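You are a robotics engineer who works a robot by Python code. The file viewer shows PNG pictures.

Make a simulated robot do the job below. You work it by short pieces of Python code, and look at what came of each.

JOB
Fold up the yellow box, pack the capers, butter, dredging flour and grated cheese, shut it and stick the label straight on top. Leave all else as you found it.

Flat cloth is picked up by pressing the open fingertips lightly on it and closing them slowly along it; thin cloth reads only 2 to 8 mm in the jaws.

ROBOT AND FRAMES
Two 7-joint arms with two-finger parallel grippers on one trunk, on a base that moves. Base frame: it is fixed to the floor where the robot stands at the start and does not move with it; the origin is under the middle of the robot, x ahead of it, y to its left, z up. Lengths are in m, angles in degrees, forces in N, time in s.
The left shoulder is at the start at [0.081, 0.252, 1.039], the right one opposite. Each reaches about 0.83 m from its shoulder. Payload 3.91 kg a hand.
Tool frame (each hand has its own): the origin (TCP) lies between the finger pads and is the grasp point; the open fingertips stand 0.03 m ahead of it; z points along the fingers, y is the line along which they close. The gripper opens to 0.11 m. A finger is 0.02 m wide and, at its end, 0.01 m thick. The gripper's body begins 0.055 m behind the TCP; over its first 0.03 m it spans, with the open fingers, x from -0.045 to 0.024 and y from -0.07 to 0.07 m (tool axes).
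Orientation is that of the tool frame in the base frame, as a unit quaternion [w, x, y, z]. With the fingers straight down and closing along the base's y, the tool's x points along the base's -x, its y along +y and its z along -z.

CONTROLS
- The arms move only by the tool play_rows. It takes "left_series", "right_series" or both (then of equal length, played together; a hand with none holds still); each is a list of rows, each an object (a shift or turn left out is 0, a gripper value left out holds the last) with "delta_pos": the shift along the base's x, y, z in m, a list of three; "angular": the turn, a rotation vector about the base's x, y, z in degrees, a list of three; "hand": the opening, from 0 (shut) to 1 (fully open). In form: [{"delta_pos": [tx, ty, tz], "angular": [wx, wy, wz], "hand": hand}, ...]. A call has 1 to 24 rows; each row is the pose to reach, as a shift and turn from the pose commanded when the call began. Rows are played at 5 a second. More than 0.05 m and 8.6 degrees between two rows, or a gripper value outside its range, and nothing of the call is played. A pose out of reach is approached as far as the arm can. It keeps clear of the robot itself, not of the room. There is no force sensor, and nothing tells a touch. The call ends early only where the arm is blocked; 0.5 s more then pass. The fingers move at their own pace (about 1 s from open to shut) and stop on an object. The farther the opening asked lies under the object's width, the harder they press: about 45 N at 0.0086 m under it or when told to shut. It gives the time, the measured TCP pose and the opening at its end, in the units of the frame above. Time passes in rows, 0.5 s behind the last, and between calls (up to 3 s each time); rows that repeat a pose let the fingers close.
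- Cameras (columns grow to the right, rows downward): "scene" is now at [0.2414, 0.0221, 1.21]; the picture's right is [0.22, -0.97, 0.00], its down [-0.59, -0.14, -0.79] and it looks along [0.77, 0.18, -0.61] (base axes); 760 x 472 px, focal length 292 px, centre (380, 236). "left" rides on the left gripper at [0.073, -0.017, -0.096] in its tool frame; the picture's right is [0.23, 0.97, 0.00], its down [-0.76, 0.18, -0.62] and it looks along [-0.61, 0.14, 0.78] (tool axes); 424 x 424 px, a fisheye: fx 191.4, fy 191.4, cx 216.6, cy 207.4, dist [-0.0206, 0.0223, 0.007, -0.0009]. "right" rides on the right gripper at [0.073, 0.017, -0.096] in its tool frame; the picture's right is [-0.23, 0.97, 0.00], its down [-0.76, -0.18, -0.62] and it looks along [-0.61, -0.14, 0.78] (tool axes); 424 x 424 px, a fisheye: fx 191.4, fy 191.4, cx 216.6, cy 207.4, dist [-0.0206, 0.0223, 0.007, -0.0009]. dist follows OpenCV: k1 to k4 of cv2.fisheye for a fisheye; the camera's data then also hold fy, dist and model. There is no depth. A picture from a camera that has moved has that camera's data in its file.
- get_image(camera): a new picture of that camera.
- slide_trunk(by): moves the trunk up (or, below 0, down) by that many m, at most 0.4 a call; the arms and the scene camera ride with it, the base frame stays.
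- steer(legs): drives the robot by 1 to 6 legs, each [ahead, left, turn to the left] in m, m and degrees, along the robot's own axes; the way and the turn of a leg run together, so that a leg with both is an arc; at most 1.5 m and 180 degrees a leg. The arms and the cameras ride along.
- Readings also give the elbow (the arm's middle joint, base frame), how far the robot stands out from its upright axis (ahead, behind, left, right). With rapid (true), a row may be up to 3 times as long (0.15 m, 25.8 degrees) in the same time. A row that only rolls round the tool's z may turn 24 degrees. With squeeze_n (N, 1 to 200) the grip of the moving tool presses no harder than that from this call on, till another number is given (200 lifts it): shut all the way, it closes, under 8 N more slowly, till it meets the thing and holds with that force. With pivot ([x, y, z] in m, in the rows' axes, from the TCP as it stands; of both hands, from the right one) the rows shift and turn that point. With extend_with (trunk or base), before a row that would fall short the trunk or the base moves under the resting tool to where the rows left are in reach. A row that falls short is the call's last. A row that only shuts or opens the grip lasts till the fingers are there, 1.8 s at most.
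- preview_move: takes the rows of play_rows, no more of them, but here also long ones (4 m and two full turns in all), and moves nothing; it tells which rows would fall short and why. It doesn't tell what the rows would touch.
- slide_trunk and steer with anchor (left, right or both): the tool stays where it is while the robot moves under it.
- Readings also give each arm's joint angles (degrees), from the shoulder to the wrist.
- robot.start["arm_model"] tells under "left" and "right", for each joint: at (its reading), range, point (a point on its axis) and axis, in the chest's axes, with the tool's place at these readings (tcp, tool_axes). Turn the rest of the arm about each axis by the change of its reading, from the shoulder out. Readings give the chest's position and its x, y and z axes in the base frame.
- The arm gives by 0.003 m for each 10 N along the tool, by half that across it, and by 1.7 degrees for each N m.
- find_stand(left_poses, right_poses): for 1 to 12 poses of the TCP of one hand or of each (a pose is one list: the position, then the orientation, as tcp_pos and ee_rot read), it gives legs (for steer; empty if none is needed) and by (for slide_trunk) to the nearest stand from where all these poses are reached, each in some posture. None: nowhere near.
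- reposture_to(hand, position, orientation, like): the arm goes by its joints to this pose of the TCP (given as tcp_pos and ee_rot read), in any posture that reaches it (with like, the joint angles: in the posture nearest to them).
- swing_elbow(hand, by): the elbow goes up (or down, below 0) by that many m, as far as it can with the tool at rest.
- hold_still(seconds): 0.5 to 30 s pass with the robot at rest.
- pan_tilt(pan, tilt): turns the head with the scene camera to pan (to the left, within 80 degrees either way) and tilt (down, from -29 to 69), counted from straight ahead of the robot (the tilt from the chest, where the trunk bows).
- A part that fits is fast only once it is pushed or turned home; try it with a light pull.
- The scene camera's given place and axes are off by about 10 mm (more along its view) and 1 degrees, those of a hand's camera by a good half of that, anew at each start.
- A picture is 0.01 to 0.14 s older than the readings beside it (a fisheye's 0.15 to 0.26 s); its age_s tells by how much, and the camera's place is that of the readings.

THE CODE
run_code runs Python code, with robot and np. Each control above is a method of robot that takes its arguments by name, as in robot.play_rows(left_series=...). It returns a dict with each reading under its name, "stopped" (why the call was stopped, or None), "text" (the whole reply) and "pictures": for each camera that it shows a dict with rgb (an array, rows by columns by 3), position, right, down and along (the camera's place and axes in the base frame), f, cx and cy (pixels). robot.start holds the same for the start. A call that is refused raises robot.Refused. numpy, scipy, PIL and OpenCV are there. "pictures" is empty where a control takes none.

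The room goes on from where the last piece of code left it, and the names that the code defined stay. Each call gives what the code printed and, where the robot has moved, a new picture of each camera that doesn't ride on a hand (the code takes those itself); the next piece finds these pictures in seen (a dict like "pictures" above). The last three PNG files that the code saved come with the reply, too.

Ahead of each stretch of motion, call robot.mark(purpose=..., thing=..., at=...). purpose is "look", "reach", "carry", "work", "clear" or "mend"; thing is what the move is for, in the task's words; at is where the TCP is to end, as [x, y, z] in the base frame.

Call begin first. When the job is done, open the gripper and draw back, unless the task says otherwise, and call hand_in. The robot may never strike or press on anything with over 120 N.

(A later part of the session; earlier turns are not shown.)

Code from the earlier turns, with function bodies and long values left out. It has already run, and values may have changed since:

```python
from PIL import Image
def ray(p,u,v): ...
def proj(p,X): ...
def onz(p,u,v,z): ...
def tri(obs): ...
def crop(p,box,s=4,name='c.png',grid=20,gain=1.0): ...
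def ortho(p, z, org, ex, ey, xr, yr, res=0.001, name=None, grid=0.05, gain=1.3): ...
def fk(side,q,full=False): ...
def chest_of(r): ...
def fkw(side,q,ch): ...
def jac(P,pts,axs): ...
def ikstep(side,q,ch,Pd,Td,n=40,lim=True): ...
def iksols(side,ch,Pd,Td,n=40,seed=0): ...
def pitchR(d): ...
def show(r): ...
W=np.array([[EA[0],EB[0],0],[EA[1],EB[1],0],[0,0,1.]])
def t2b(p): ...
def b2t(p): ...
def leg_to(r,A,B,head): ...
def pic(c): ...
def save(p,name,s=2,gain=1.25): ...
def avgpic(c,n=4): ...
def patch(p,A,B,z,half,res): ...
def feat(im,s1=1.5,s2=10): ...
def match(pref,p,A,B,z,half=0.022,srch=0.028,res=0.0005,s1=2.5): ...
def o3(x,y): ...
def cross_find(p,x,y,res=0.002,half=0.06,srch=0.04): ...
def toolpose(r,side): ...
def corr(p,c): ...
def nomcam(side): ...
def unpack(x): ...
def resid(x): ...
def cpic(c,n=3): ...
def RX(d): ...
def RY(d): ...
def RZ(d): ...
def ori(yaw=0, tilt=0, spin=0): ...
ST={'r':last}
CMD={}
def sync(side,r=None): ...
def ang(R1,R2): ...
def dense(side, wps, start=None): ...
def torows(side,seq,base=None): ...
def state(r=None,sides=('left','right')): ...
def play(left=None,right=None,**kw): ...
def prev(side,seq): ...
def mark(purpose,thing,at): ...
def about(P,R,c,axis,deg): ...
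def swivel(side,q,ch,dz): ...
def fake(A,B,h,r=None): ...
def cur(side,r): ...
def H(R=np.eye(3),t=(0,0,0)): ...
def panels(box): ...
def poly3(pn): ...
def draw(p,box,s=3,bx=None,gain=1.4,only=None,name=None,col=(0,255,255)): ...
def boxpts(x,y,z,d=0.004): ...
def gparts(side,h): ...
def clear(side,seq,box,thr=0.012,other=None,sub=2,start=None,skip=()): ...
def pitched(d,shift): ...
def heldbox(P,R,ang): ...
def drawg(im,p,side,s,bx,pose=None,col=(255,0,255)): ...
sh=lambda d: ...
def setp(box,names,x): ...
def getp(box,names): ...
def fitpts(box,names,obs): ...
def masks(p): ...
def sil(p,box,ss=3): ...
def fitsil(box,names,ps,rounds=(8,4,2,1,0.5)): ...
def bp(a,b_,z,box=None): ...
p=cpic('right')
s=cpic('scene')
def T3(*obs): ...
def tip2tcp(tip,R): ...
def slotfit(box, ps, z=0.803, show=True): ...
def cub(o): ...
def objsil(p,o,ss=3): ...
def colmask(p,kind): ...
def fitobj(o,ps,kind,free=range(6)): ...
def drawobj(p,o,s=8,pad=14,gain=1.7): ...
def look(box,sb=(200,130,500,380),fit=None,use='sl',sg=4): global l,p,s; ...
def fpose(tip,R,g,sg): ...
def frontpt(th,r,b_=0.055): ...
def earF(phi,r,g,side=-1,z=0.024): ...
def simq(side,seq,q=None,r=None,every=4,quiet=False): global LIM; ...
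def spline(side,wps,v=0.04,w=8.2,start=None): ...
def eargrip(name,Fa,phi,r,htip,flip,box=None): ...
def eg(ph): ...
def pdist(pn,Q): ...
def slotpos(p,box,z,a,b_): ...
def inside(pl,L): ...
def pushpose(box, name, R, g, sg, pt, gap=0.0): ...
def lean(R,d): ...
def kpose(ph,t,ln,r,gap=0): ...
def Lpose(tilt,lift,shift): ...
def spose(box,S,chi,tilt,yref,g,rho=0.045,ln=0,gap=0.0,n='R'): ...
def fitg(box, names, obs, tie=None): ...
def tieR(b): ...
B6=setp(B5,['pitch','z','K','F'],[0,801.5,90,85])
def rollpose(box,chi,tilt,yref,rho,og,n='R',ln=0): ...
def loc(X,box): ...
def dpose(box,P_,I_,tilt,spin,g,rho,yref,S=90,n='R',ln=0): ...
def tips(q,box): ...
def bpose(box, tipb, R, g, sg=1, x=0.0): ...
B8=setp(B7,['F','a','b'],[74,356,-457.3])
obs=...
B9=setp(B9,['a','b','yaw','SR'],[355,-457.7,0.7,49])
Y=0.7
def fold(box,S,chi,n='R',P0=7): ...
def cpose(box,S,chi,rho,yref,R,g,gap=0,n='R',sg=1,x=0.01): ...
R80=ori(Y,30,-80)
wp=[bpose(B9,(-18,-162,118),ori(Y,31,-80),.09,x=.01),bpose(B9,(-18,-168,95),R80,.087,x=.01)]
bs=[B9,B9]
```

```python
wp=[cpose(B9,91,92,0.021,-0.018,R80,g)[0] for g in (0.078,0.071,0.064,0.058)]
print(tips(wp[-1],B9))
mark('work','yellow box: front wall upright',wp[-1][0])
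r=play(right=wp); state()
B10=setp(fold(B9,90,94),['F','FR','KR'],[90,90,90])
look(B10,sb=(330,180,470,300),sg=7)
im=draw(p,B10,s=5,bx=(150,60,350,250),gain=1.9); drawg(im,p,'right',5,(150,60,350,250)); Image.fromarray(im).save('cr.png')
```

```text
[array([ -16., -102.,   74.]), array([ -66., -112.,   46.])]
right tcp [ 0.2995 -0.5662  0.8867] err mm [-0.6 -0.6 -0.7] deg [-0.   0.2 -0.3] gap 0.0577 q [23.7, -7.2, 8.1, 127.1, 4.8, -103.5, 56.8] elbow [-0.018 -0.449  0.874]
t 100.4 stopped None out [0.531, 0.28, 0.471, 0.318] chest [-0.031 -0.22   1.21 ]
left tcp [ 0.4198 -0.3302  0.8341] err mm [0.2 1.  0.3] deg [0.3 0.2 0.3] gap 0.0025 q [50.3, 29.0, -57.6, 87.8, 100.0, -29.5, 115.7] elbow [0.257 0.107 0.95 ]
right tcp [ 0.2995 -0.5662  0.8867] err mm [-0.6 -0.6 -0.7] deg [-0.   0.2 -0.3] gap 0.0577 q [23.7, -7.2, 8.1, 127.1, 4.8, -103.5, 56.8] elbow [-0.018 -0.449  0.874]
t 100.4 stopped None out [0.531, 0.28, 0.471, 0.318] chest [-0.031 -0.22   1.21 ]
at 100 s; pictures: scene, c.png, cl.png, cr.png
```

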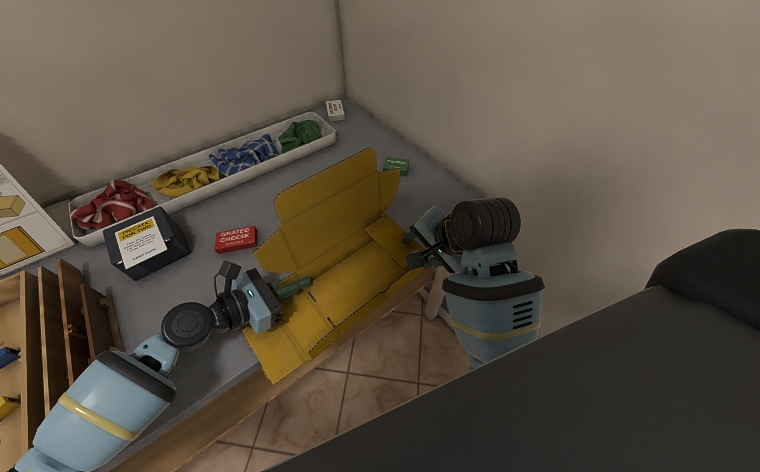

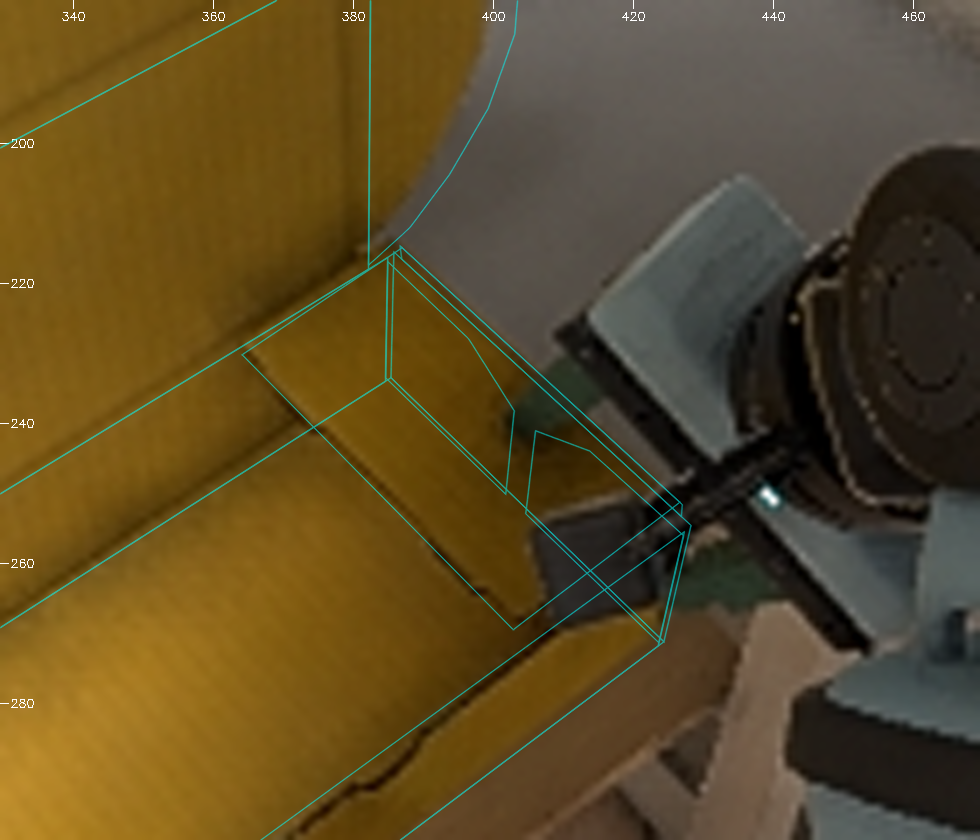

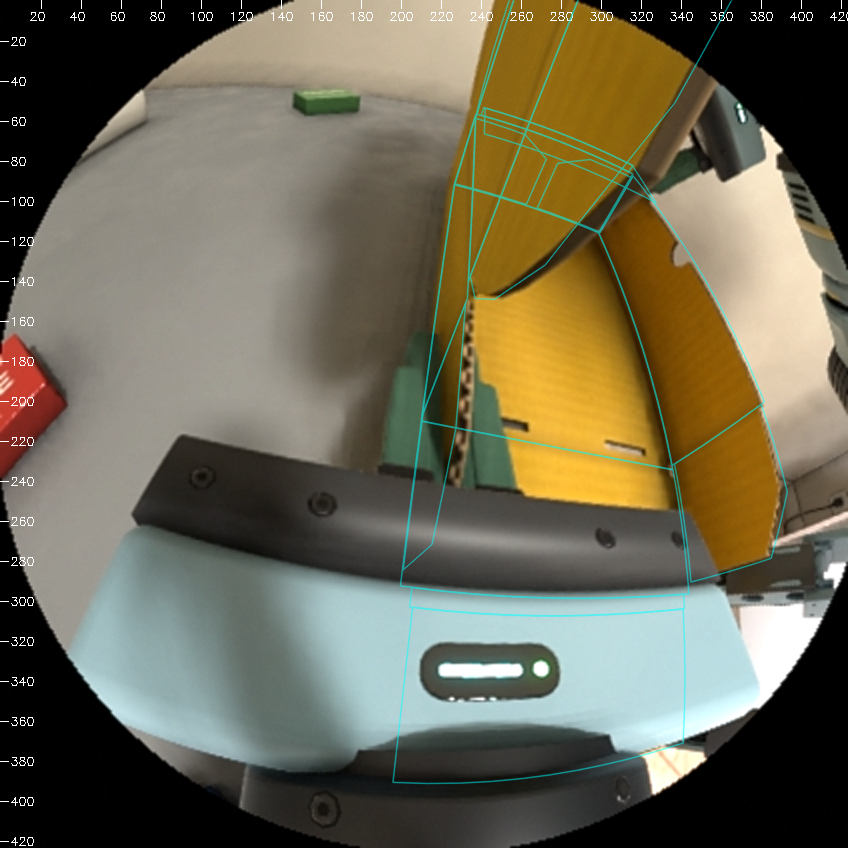

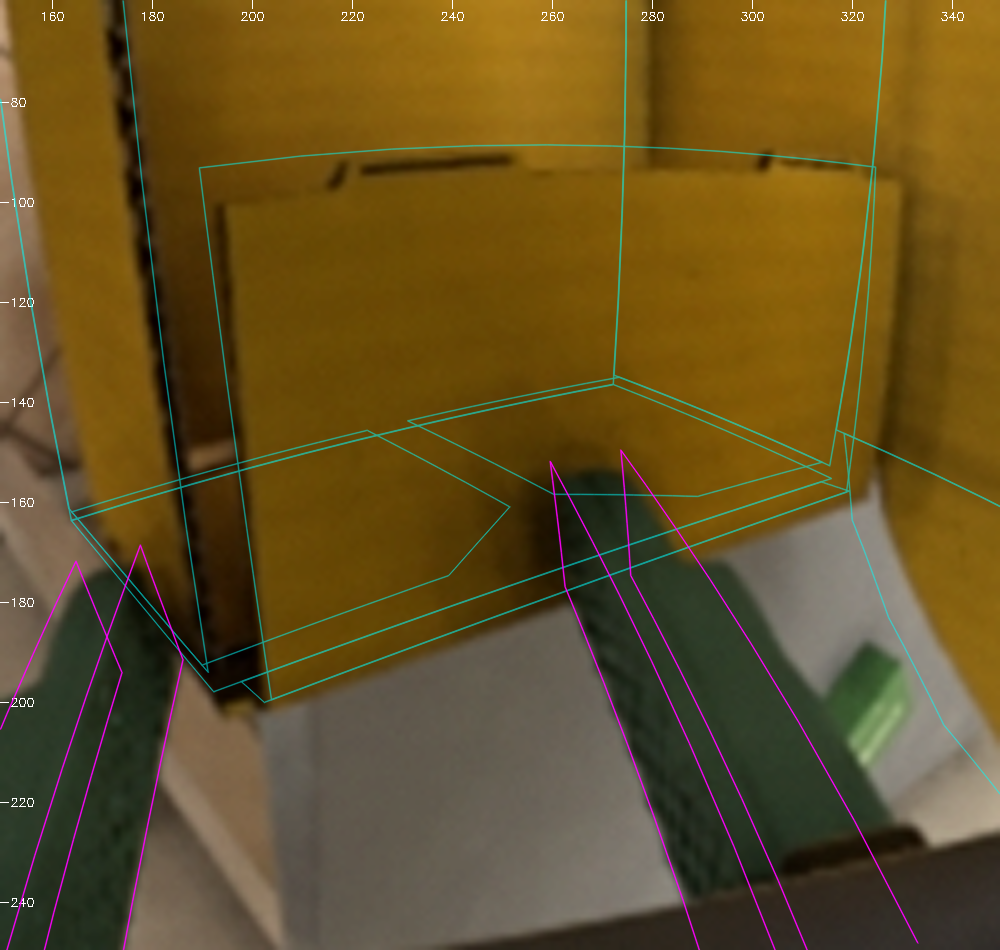

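```python
B10=setp(B10,['a','yaw','b'],[356.3,1.0,-457.7]); Y=1.0
FD=np.vstack([boxpts((-.008,.008),(0,.01),(.024,.03),.002),boxpts((-.01,.01),(0,.01),(.002,.024),.002),boxpts((-.011,.011),(0,.0145),(-.055,.002),.002)])
def over(box,name,q,sg):
    M,pl=panels(box)[name]; F_=(FD+[0,q[2]*.055,0])*[1,sg,1]; L=((F_@q[1].T+q[0])-M[:3,3])@M[:3,:3]; m=inside(pl,L)
    return L[m,2].max()+0.0015 if m.any() else -1
def npose(box,chi,ab,tilt,spin,g,n='R'):
    b=fold(box,90,chi,n); R=ori(Y,tilt,spin); sg=1 if n=='R' else -1; lo,hi=-10,90
    for it in range(16):
        z=(lo+hi)/2; q=bpose(box,(ab[0],ab[1],z),R,g,sg=-sg)
        if over(b,'I'+n,q,sg)>0: lo=z
        else: hi=z
    return q,b
PL=[(100,(-66.3,-112.5),29.5,-74,.0555),(108,(-66.6,-113.2),28.5,-66,.0555),(116,(-67.2,-114),27.5,-58,.055),(124,(-67.6,-114.6),26,-50,.054),(132,(-67.6,-115.3),24.5,-42,.052),(139,(-66.5,-116),23,-34,.049),
    (144,(-60,-119),22,-26,.047),(148,(-51,-119.3),22,-18,.043),(151,(-42,-118.5),22,-10,.038),(154,(-33,-117.3),22,-2,.033)]
wp=[];bs=[]
for a in PL:
    q,b=npose(B10,*a); wp.append(q); bs.append(b); print(a[0],np.round(q[0],4),tips(q,b),'outer over',round(over(b,'SR',q,-1)*1e3,1))
clear('right',wp,bs,thr=0.005,sub=1); simq('right',wp,every=3)
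```

```text
100 [ 0.3003 -0.5635  0.8861] [array([-20., -97.,  72.]), array([ -66., -113.,   45.])] outer over 10.3
108 [ 0.2995 -0.5606  0.8834] [array([-22., -91.,  68.]), array([ -67., -113.,   43.])] outer over 5.6
116 [ 0.2977 -0.5582  0.8791] [array([-26., -85.,  62.]), array([ -67., -114.,   40.])] outer over 3.0
124 [ 0.2958 -0.556   0.8734] [array([-30., -80.,  54.]), array([ -68., -115.,   36.])] outer over 2.4
132 [ 0.2938 -0.5548  0.8663] [array([-36., -77.,  45.]), array([ -68., -115.,   30.])] outer over 1.7
139 [ 0.2924 -0.5545  0.859 ] [array([-41., -75.,  35.]), array([ -66., -116.,   25.])] outer over 1.0
144 [ 0.2963 -0.5566  0.8546] [array([-41., -77.,  29.]), array([ -60., -119.,   21.])] outer over 1.5
148 [ 0.302  -0.5575  0.8504] [array([-39., -78.,  24.]), array([ -51., -119.,   19.])] outer over 0.8
151 [ 0.3079 -0.5583  0.8498] [array([-36., -81.,  22.]), array([ -42., -119.,   19.])] outer over 0.4
154 [ 0.3144 -0.5593  0.8528] [array([-32., -84.,  24.]), array([ -33., -117.,   23.])] outer over 0.1
0 [ 0.3   -0.564  0.886] f+:IR -0 f-:F -1 f-:FR -1 f-:SR -1
1 [ 0.299 -0.561  0.883] f+:IR -0 f-:F -1 f-:FR -0 f-:SR -1
2 [ 0.298 -0.558  0.879] f+:IR -0 f-:F -1 f-:FR -1 f-:SR -1
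3 [ 0.296 -0.556  0.873] f+:IR -0 f-:F -1 f-:FR -1 f-:SR -1
4 [ 0.294 -0.555  0.866] f+:IR -0 f-:F -0 f-:FR -0 f-:SR -1
5 [ 0.292 -0.555  0.859] f+:F 3 f+:IR -0 f-:F 0 f-:FR 0 f-:SR -1
6 [ 0.296 -0.557  0.855] f+:F 0 f+:IR -0 f-:F 0 f-:FR 0 f-:SR -1
7 [ 0.302 -0.558  0.85 ] f+:F 0 f+:IR -0 f-:F 2 f-:FR 2 f-:SR -1 f-:PR 4
8 [ 0.308 -0.558  0.85 ] f+:F 2 f+:IR -0 f-:F 2 f-:FR 2 f-:SR -0 f-:PR 1
9 [ 0.314 -0.559  0.853] f+:IR -0 f-:FR 2 f-:SR -0 f-:PR -0
2 [ 0.298 -0.558  0.879] [  23.    9.   -3.  127.   15. -102.   53.] elbow [-0.05 -0.53  0.88] wrist [ 0.21 -0.56  1.05] 
5 [ 0.292 -0.555  0.859] [  24.   17.  -10.  124.   19. -101.   38.] elbow [-0.05 -0.57  0.89] wrist [ 0.22 -0.56  1.03] 
8 [ 0.308 -0.558  0.85 ] [ 28.  24. -17. 119.  24. -97.  21.] elbow [-0.04 -0.61  0.9 ] wrist [ 0.24 -0.56  1.03] 
9 [ 0.314 -0.559  0.853] [ 30.  26. -19. 118.  26. -96.  15.] elbow [-0.04 -0.62  0.91] wrist [ 0.24 -0.56  1.03] 
elbow most right -0.622
at 100 s; pictures: none, as the robot has not moved
```

```python
PL=[(100,(-66.0,-112.5),29.5,-74,.0555),(108,(-66.3,-113.2),28.5,-67,.055),(115,(-66.8,-114),27.5,-60,.054),(121,(-67.2,-114.4),26.5,-54,.052),(127,(-67.3,-114.8),25,-49,.051),(133,(-67.3,-115.2),24,-45,.049)]
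wp=[];bs=[]
for a in PL:
    q,b=npose(B10,*a); wp.append(q); bs.append(b); print(a[0],np.round(q[0],4),tips(q,b))
def err(side):
    P,T=toolpose(ST['r'],side); return (b2t(P)-CMD[side][0])*1e3
mark('work','yellow box: roll the right inner wall',wp[-1][0])
r=play(right=wp[:4]); k=3
if np.linalg.norm(err('right'))<4: r=play(right=wp[4:]); k=5
state()
look(bs[k],sb=(330,180,470,300),sg=7)
im=draw(p,bs[k],s=5,bx=(150,60,350,250),gain=1.9); drawg(im,p,'right',5,(150,60,350,250)); Image.fromarray(im).save('cr.png')
```

```text
100 [ 0.3006 -0.5635  0.8861] [array([-20., -97.,  72.]), array([ -66., -112.,   45.])]
108 [ 0.2997 -0.5612  0.8838] [array([-22., -92.,  68.]), array([ -66., -113.,   44.])]
115 [ 0.2982 -0.5592  0.8807] [array([-25., -87.,  63.]), array([ -67., -114.,   42.])]
121 [ 0.2963 -0.5579  0.8775] [array([-30., -84.,  59.]), array([ -67., -114.,   40.])]
127 [ 0.2955 -0.5568  0.8737] [array([-32., -81.,  53.]), array([ -67., -115.,   37.])]
133 [ 0.2943 -0.5567  0.8698] [array([-36., -81.,  48.]), array([ -67., -115.,   34.])]
right tcp [ 0.2943 -0.5573  0.8778] err mm [-2.   0.5  0.3] deg [-0.2 -0.2  0.1] gap 0.0528 q [22.6, 2.0, 0.9, 126.2, 9.6, -103.9, 41.1] elbow [-0.034 -0.491  0.87 ]
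t 102.0 stopped None out [0.531, 0.28, 0.471, 0.324] chest [-0.031 -0.22   1.21 ]
right tcp [ 0.2943 -0.557   0.87  ] err mm [-0.1 -0.3  0.2] deg [-0.2  0.1 -0.2] gap 0.0494 q [23.2, 5.0, -1.7, 124.9, 11.0, -105.1, 36.2] elbow [-0.037 -0.509  0.875]
t 102.8 stopped None out [0.531, 0.28, 0.471, 0.331] chest [-0.031 -0.22   1.21 ]
left tcp [ 0.4214 -0.3304  0.8328] err mm [ 1.8  0.8 -1. ] deg [0.1 0.2 0.3] gap 0.0025 q [50.3, 29.0, -57.7, 87.8, 99.8, -29.4, 115.9] elbow [0.257 0.107 0.95 ]
right tcp [ 0.2943 -0.557   0.87  ] err mm [-0.1 -0.3  0.2] deg [-0.2  0.1 -0.2] gap 0.0494 q [23.2, 5.0, -1.7, 124.9, 11.0, -105.1, 36.2] elbow [-0.037 -0.509  0.875]
t 102.8 stopped None out [0.531, 0.28, 0.471, 0.331] chest [-0.031 -0.22   1.21 ]
at 103 s; pictures: scene, c.png, cl.png, cr.png
```

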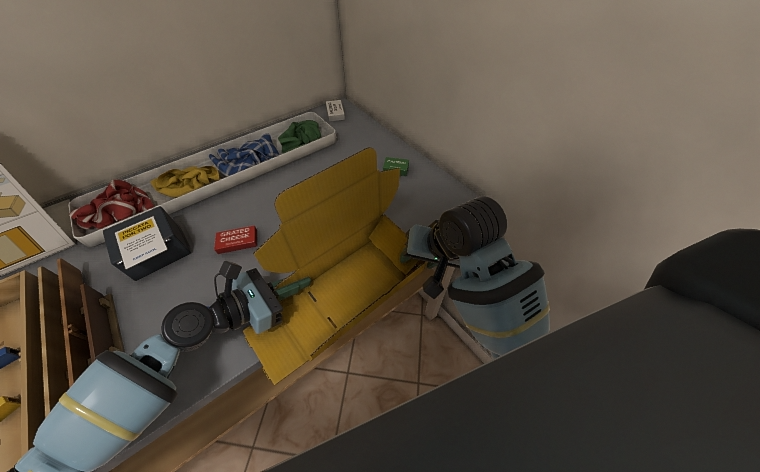

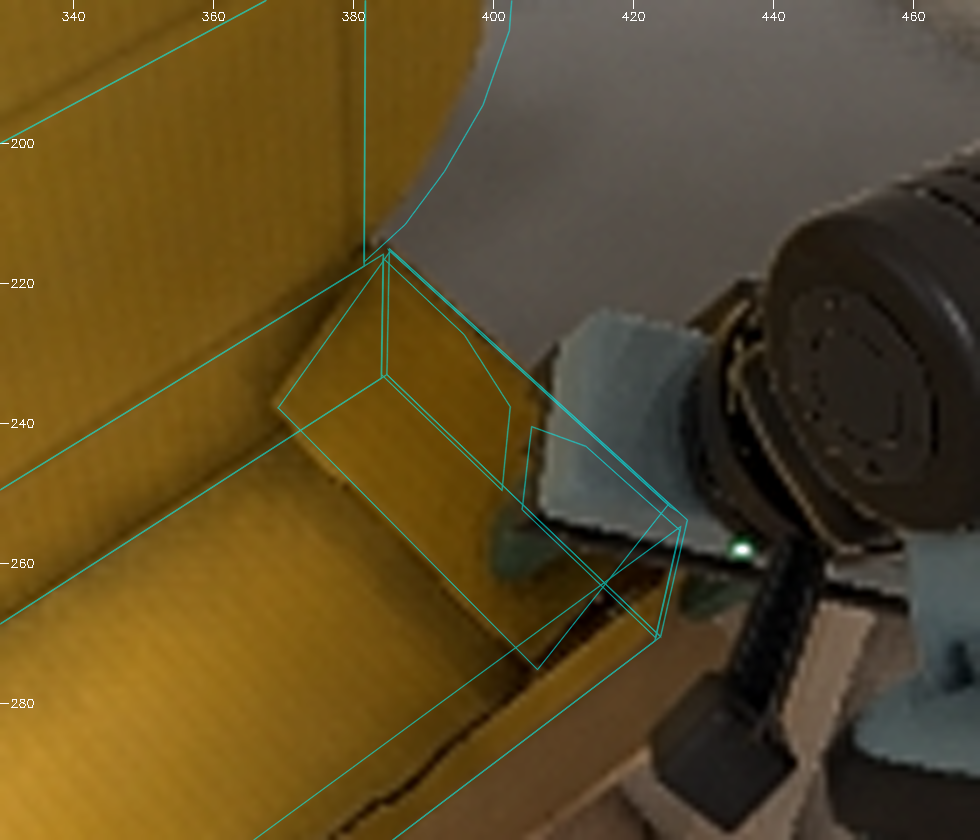

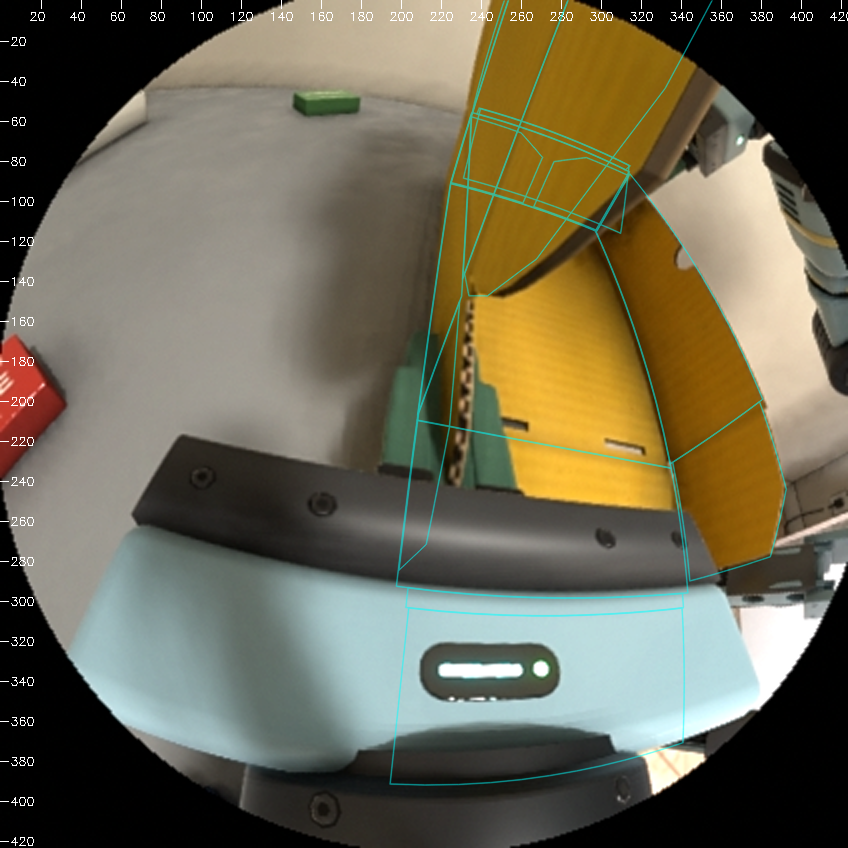

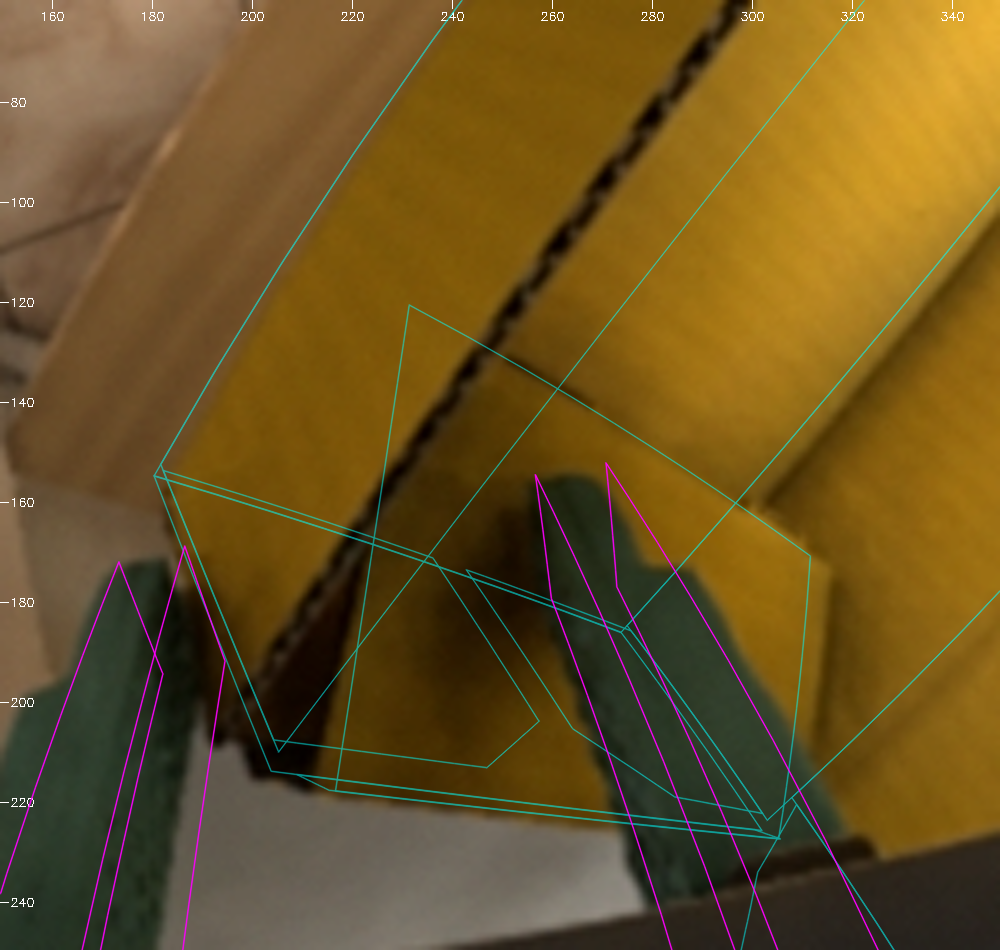

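```python
crop(p,(155,135,245,230),s=11,name='cr.png',gain=2.8)
crop(s,(395,245,450,295),s=16,name='c.png',gain=2.4)
obs=[(s,'IR',(0.064,0.063,0),(368.3,237.2)),(p,'IR',(0.064,0.063,0),(315.5,173)),(p,'IR',(0,-0.063,0),(212,216.5)),(p,'SR',(0.066,-0.068,0),(201,214)),(p,'F',(0.065,0.113,0),(193,207)),(p,'base',(-0.068,-0.1155,0),(183,159))]
for a,b_ in ((0.0355,0.1105),(-0.0355,0.1105)):
    Q,c=slotpos(s,B10,0.803,a,b_); obs.append((s,'base',(a,b_,0.0015),proj(s,t2b(Q))[0]))
B11=fitg(setp(bs[-1],['F'],[82]),['a','b','yaw','PR','IR','F'],obs)
```

```text
{'a': 355.3, 'b': -458.7, 'yaw': 0.7, 'PR': 36.1, 'IR': 90.8, 'F': 83.9} res [ 0.   0.3  0.1 -1.9  2.   1.1 -0.  -0.  -0.2  1.2 -4.7 -4.4  0.4 -0.2 -1.1 -0.6]
at 103 s; pictures: cr.png, c.png
```

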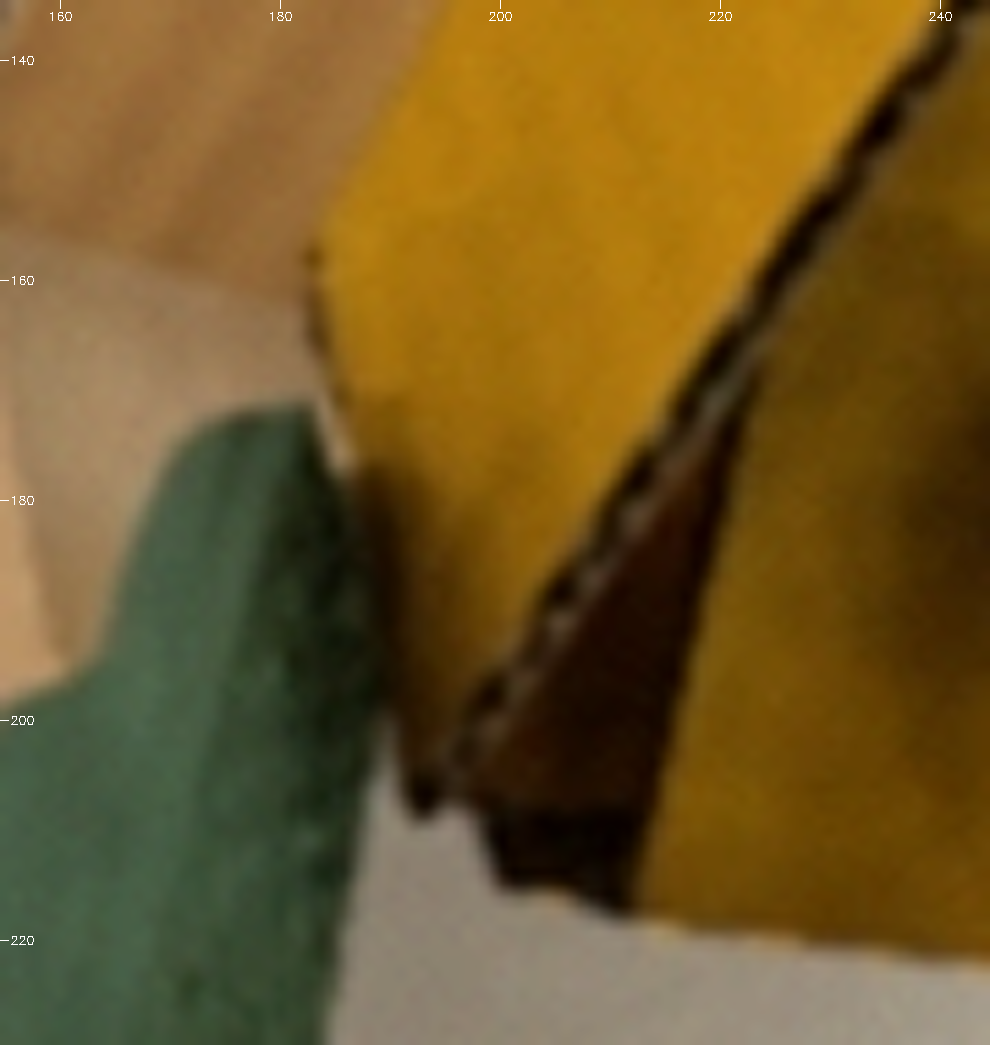

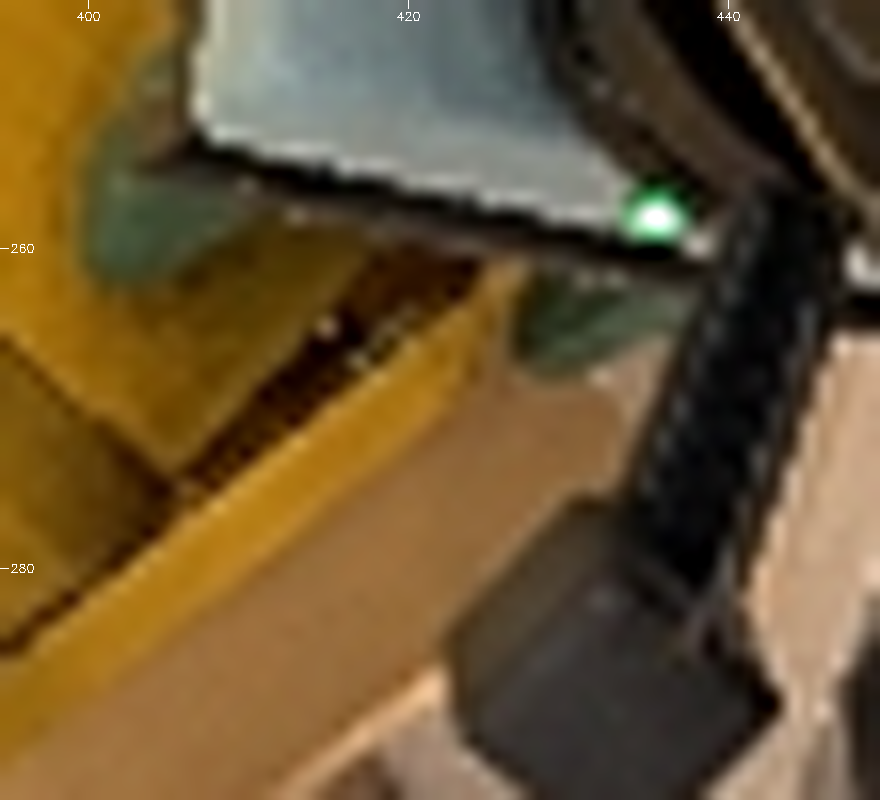

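```python
PL=[(138,(-62,-118.5),23,-38,.0465),(143,(-55,-119),22,-30,.0425),(148,(-47,-119),22,-22,.0375),(152,(-39,-118.3),22,-14,.033),(156,(-32,-117.6),22,-7,.028),(160,(-26,-116.8),22,0,.024)]
wp=[];bs=[]
for a in PL:
    q,b=npose(B10,*a); wp.append(q); bs.append(b); print(a[0],np.round(q[0],4),tips(q,b),'outer over',round(over(b,'SR',q,-1)*1e3,1))
clear('right',wp,bs,thr=0.004,sub=1,skip=('SR','IR','PR'))
mark('work','yellow box: roll the right inner wall',wp[-1][0])
r=play(right=wp[:3]); k=2
if np.linalg.norm(err('right'))<4: r=play(right=wp[3:]); k=5
state()
look(bs[k],sb=(330,180,470,300),sg=7)
im=draw(p,bs[k],s=5,bx=(130,60,330,260),gain=2.1); drawg(im,p,'right',5,(130,60,330,260)); Image.fromarray(im).save('cr.png')
```

```text
138 [ 0.2975 -0.5589  0.8677] [array([-36., -82.,  44.]), array([ -62., -119.,   33.])] outer over 3.4
143 [ 0.3017 -0.5593  0.8638] [array([-35., -82.,  38.]), array([ -55., -119.,   31.])] outer over 3.0
148 [ 0.3064 -0.5602  0.8605] [array([-34., -84.,  34.]), array([ -47., -119.,   29.])] outer over 2.1
152 [ 0.3116 -0.5608  0.8575] [array([-32., -86.,  30.]), array([ -39., -118.,   27.])] outer over 1.4
156 [ 0.3165 -0.5621  0.8584] [array([-29., -90.,  30.]), array([ -32., -118.,   28.])] outer over 0.7
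160 [ 0.3209 -0.5631  0.8605] [array([-26., -93.,  31.]), array([ -26., -117.,   31.])] outer over 0.2
0 [ 0.298 -0.559  0.868] f-:F -0 f-:FR -0
1 [ 0.302 -0.559  0.864] f-:F -0 f-:FR -0
2 [ 0.306 -0.56   0.861] f-:F 0 f-:FR 0
3 [ 0.312 -0.561  0.858] f-:F 2 f-:FR 1
4 [ 0.316 -0.562  0.858] f-:FR 2
5 [ 0.321 -0.563  0.861] f-:FR 2
right tcp [ 0.306  -0.5616  0.8604] err mm [-0.4 -1.4 -0.1] deg [-0.5  0.4 -0. ] gap 0.0381 q [26.2, 12.8, -7.3, 120.5, 16.5, -103.6, 20.9] elbow [-0.033 -0.553  0.886]
t 104.4 stopped None out [0.531, 0.28, 0.473, 0.382] chest [-0.031 -0.22   1.21 ]
right tcp [ 0.3196 -0.5668  0.8595] err mm [-1.3 -3.7 -1. ] deg [-0.1  0.5 -0.3] gap 0.0243 q [29.6, 19.4, -12.4, 117.5, 22.2, -100.2, 5.7] elbow [-0.026 -0.59   0.896]
t 105.4 stopped None out [0.532, 0.28, 0.474, 0.423] chest [-0.031 -0.221  1.21 ]
left tcp [ 0.4256 -0.3258  0.8324] err mm [ 6.   5.4 -1.4] deg [ 0.3 -0.1  1.8] gap 0.0027 q [50.0, 29.6, -57.7, 88.2, 98.9, -27.9, 116.8] elbow [0.254 0.11  0.954]
right tcp [ 0.3196 -0.5668  0.8595] err mm [-1.3 -3.7 -1. ] deg [-0.1  0.5 -0.3] gap 0.0243 q [29.6, 19.4, -12.4, 117.5, 22.2, -100.2, 5.7] elbow [-0.026 -0.59   0.896]
t 105.4 stopped None out [0.532, 0.28, 0.474, 0.423] chest [-0.031 -0.221  1.21 ]
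at 105 s; pictures: scene, c.png, cl.png, cr.png
```

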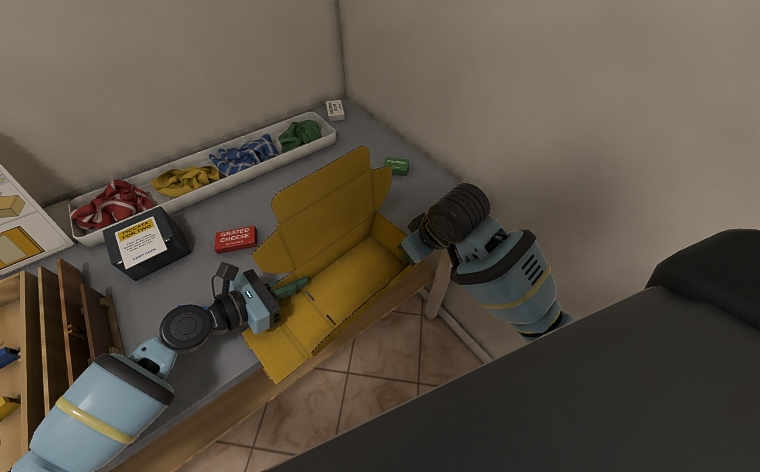

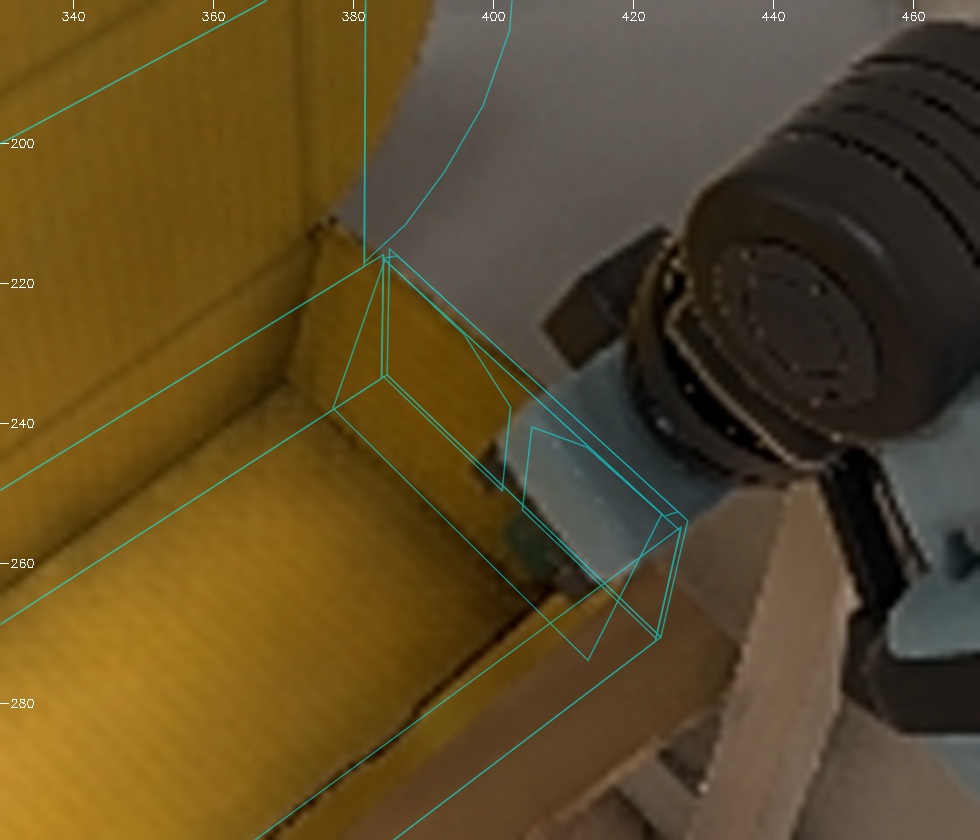

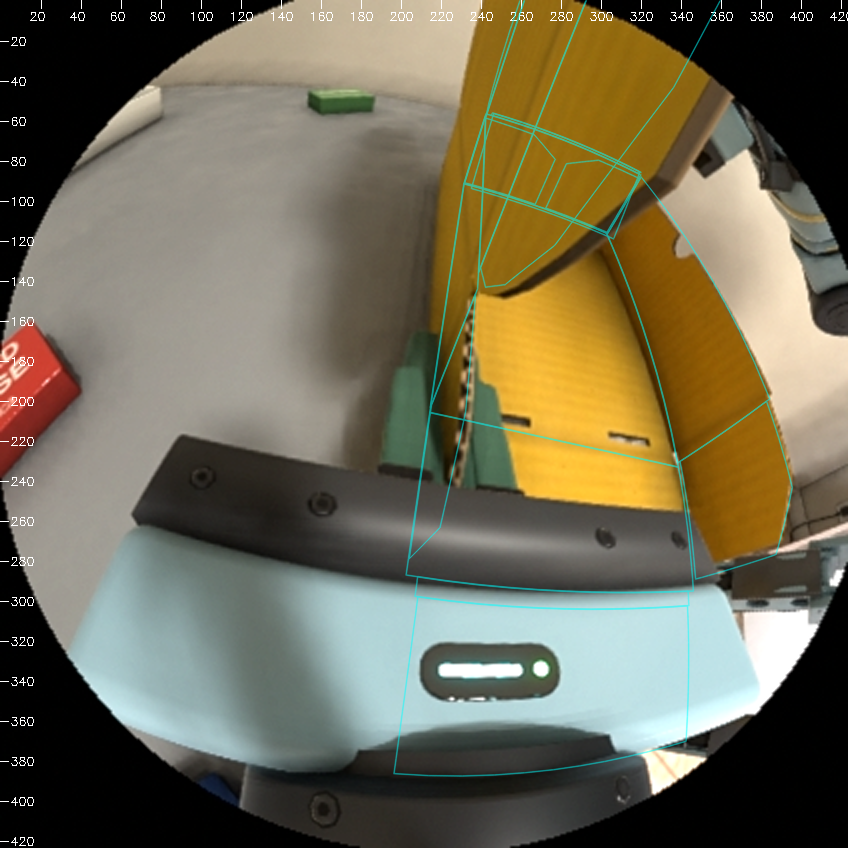

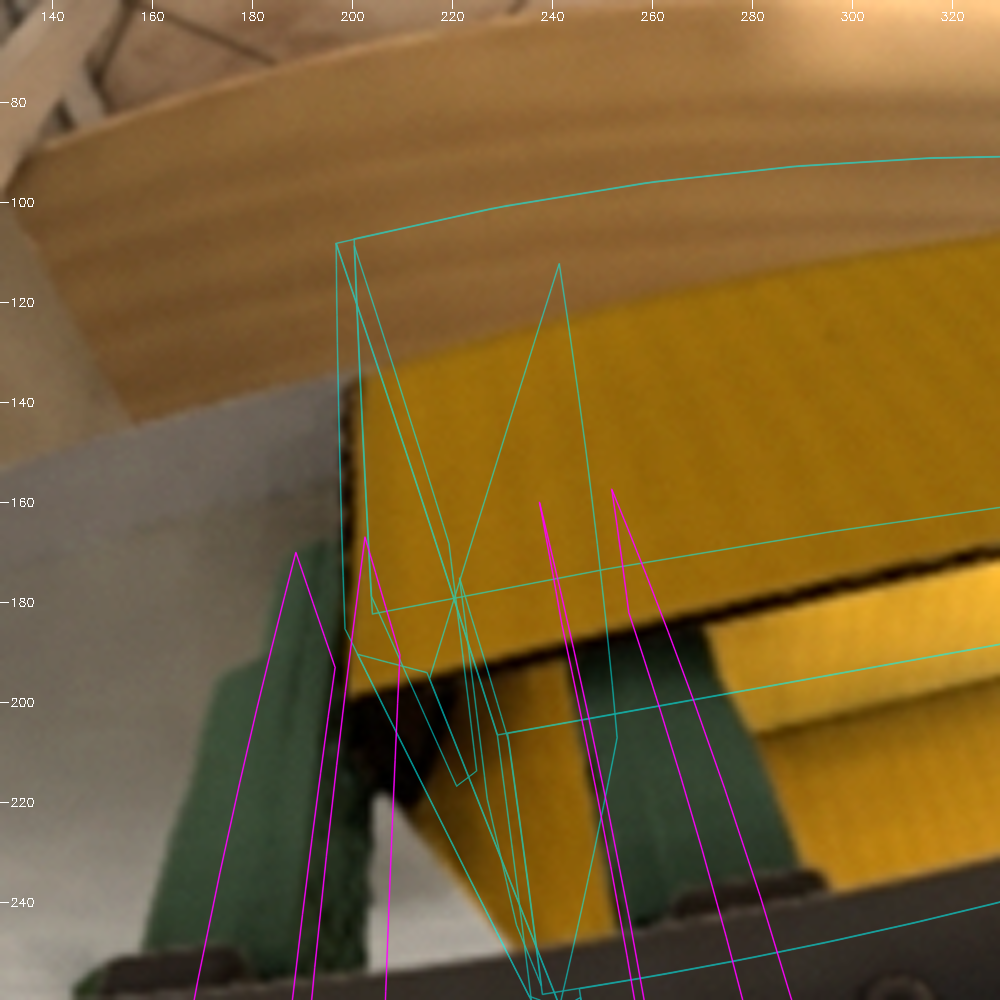

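```python
crop(s,(355,195,445,300),s=9,name='c.png',gain=2.2)
obs=[(s,'IR',(0.064,0.063,0),(370.5,234.3)),(p,'base',(-0.068,-0.1155,-0.0015),(199,135.5)),(p,'F',(0.065,0.113,0),(200,199))]
Bt=setp(B10,['a','yaw'],[367,5])
for a,b_ in ((0.0355,0.1105),(-0.0355,0.1105)):
    Q,c=slotpos(s,setp(B10,['a','b'],[358,-452]),0.803,a,b_); print(Q,c); obs.append((s,'base',(a,b_,0.0015),proj(s,t2b(Q))[0]))
obs.append((s,'L',(0.131,-0.105,0),(371.5,167)))
B11=fitg(setp(fold(Bt,90,160),['F'],[84]),['a','b','yaw','PR','F'],obs[:-1])
draw(s,B11,s=4,bx=(230,130,470,390),name='c2.png')
im=draw(p,B11,s=4,bx=(130,60,380,290),gain=2.1); drawg(im,p,'right',4,(130,60,380,290)); Image.fromarray(im).save('cr.png')
```

```text
[ 0.3943 -0.3441  0.803 ] 0.8428712
[ 0.3223 -0.3504  0.803 ] 0.8068077
{'a': 370.2, 'b': -456.7, 'yaw': 6.2, 'PR': 64.3, 'F': 80.5} res [-0.3 -1.1  0.3 -0.5 -0.3  0.2 -0.3  0.6 -0.1 -0.3]
at 105 s; pictures: c.png, c2.png, cr.png
```

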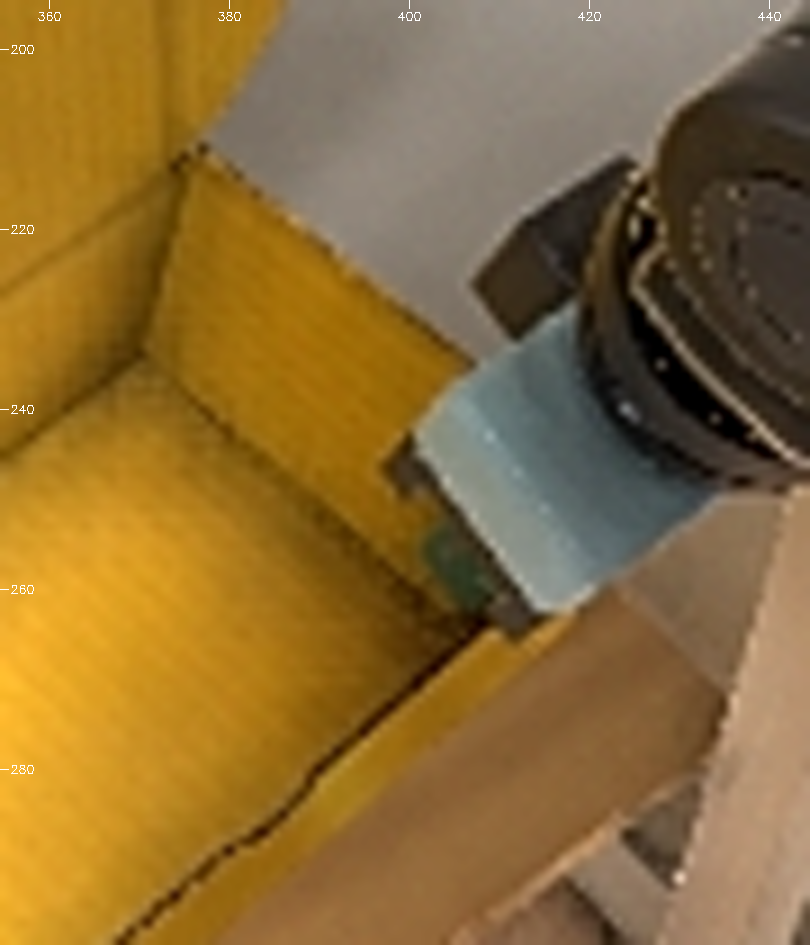

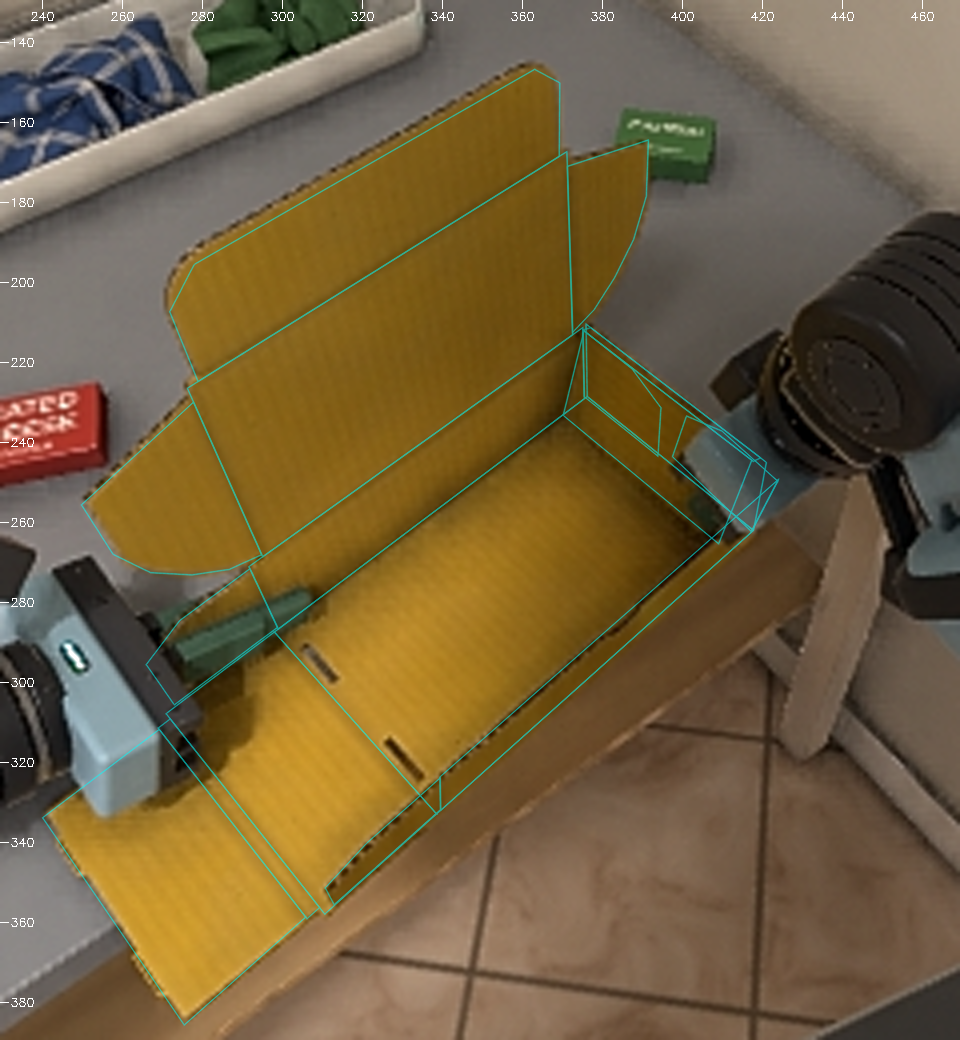

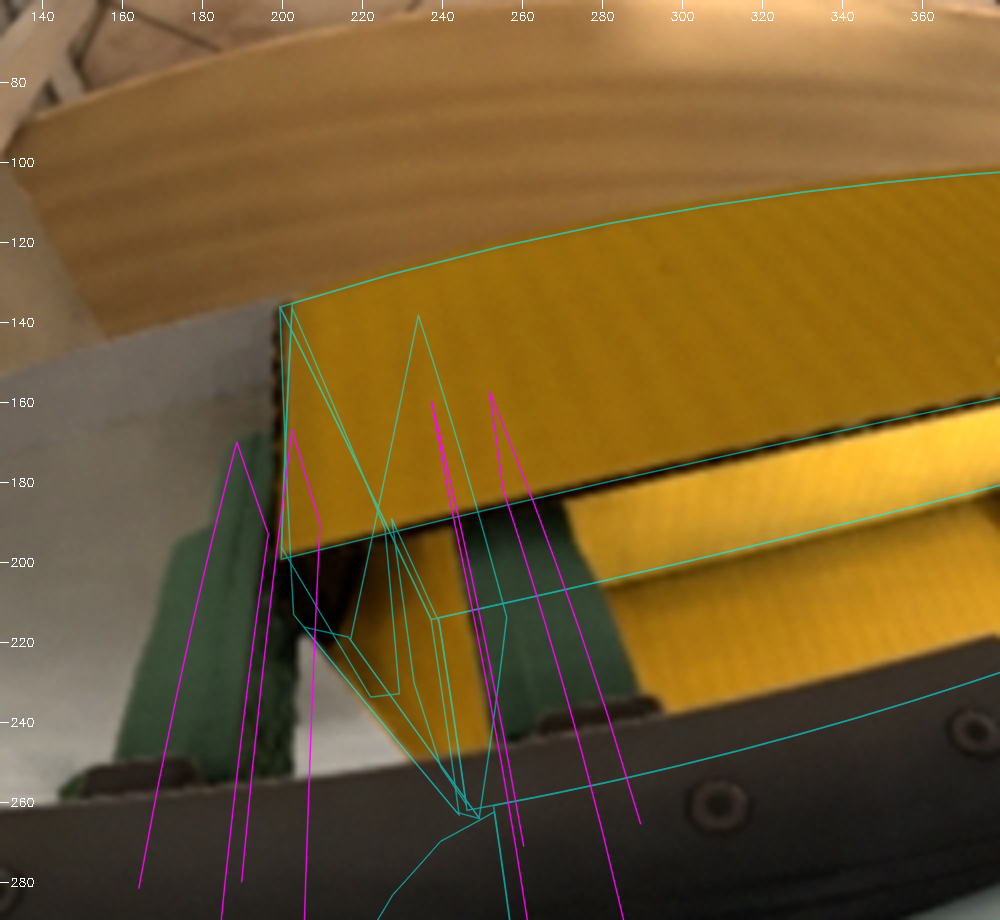

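```python
def meas(side):
    P,T=toolpose(ST['r'],side); return (b2t(P),W.T@T,ST['r'][side+'_finger_gap']/0.11)
print(tips(meas('right'),B11), np.round(loc(CMD['left'][0],B10)*1e3,1), np.round(loc(meas('left')[0],B11)*1e3,1))
Y=6.2
PLt=B11['c']+RZ(6.2)@np.array([0.0665,0.1245,0.0318]); RLt=RZ(4.8)@CMD['left'][1]
t0=tips(meas('right'),B11)[1]
wp=[bpose(B11,(t0[0]+da,t0[1]-db,t0[2]+dz),ori(yw,tl,0),g,sg=-1) for da,db,dz,yw,tl,g in [(1,0,0,3.5,17,.024),(2,0,0,5.5,11,.024),(3,0,0,6.2,5,.024)]]
for q in wp: print(np.round(q[0],4),tips(q,B11))
simq('right',wp,every=1)
Ls=dense('left',[(PLt,RLt,0.0,0.04,3)]); print(Ls[-1][0])
mark('mend','yellow box: ease both hands and free the front wall',wp[-1][0])
r=play(left=Ls,right=wp)
look(B11,sb=(330,180,470,300),sg=7)
im=draw(p,B11,s=4,bx=(130,60,380,290),gain=2.1); drawg(im,p,'right',4,(130,60,380,290)); Image.fromarray(im).save('cr.png')
```

```text
[array([-50., -93.,  30.]), array([ -52., -117.,   30.])] [ 65.5 125.4  32.3] [ 69.1 124.2  30.9]
[ 0.3226 -0.567   0.8602] [array([-50., -93.,  30.]), array([ -51., -117.,   30.])]
[ 0.3262 -0.567   0.8609] [array([-50., -93.,  30.]), array([ -50., -117.,   30.])]
[ 0.3302 -0.5666  0.8614] [array([-49., -93.,  30.]), array([ -49., -117.,   30.])]
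0 [ 0.323 -0.567  0.86 ] [  35.   25.  -19.  115.   29. -102.   10.] elbow [-0.01 -0.62  0.92] wrist [ 0.27 -0.57  1.04] 
1 [ 0.326 -0.567  0.861] [  44.   33.  -31.  110.   40. -101.   17.] elbow [ 0.01 -0.67  0.95] wrist [ 0.29 -0.57  1.05] 
2 [ 0.33  -0.567  0.861] [  52.   36.  -40.  106.   48. -102.   21.] elbow [ 0.04 -0.69  0.98] wrist [ 0.31 -0.57  1.05] 
elbow most right -0.688
[ 0.4229 -0.3257  0.8333]
left tcp [ 0.4241 -0.3252  0.8312] err mm [ 1.3  0.5 -2.1] deg [-0.1  0.1 -0.2] gap 0.0025 q [49.6, 30.4, -58.8, 90.1, 95.6, -24.1, 121.5] elbow [0.251 0.115 0.955]
right tcp [ 0.3305 -0.5668  0.8591] err mm [ 0.3 -0.2 -2.3] deg [-0.1 -0.1 -0.2] gap 0.0235 q [42.3, 20.8, -20.2, 105.6, 29.6, -113.5, 5.6] elbow [ 0.031 -0.61   0.926]
t 106.5 stopped None out [0.527, 0.28, 0.478, 0.432] chest [-0.031 -0.221  1.21 ]
at 106 s; pictures: scene, c.png, cl.png, cr.png
```

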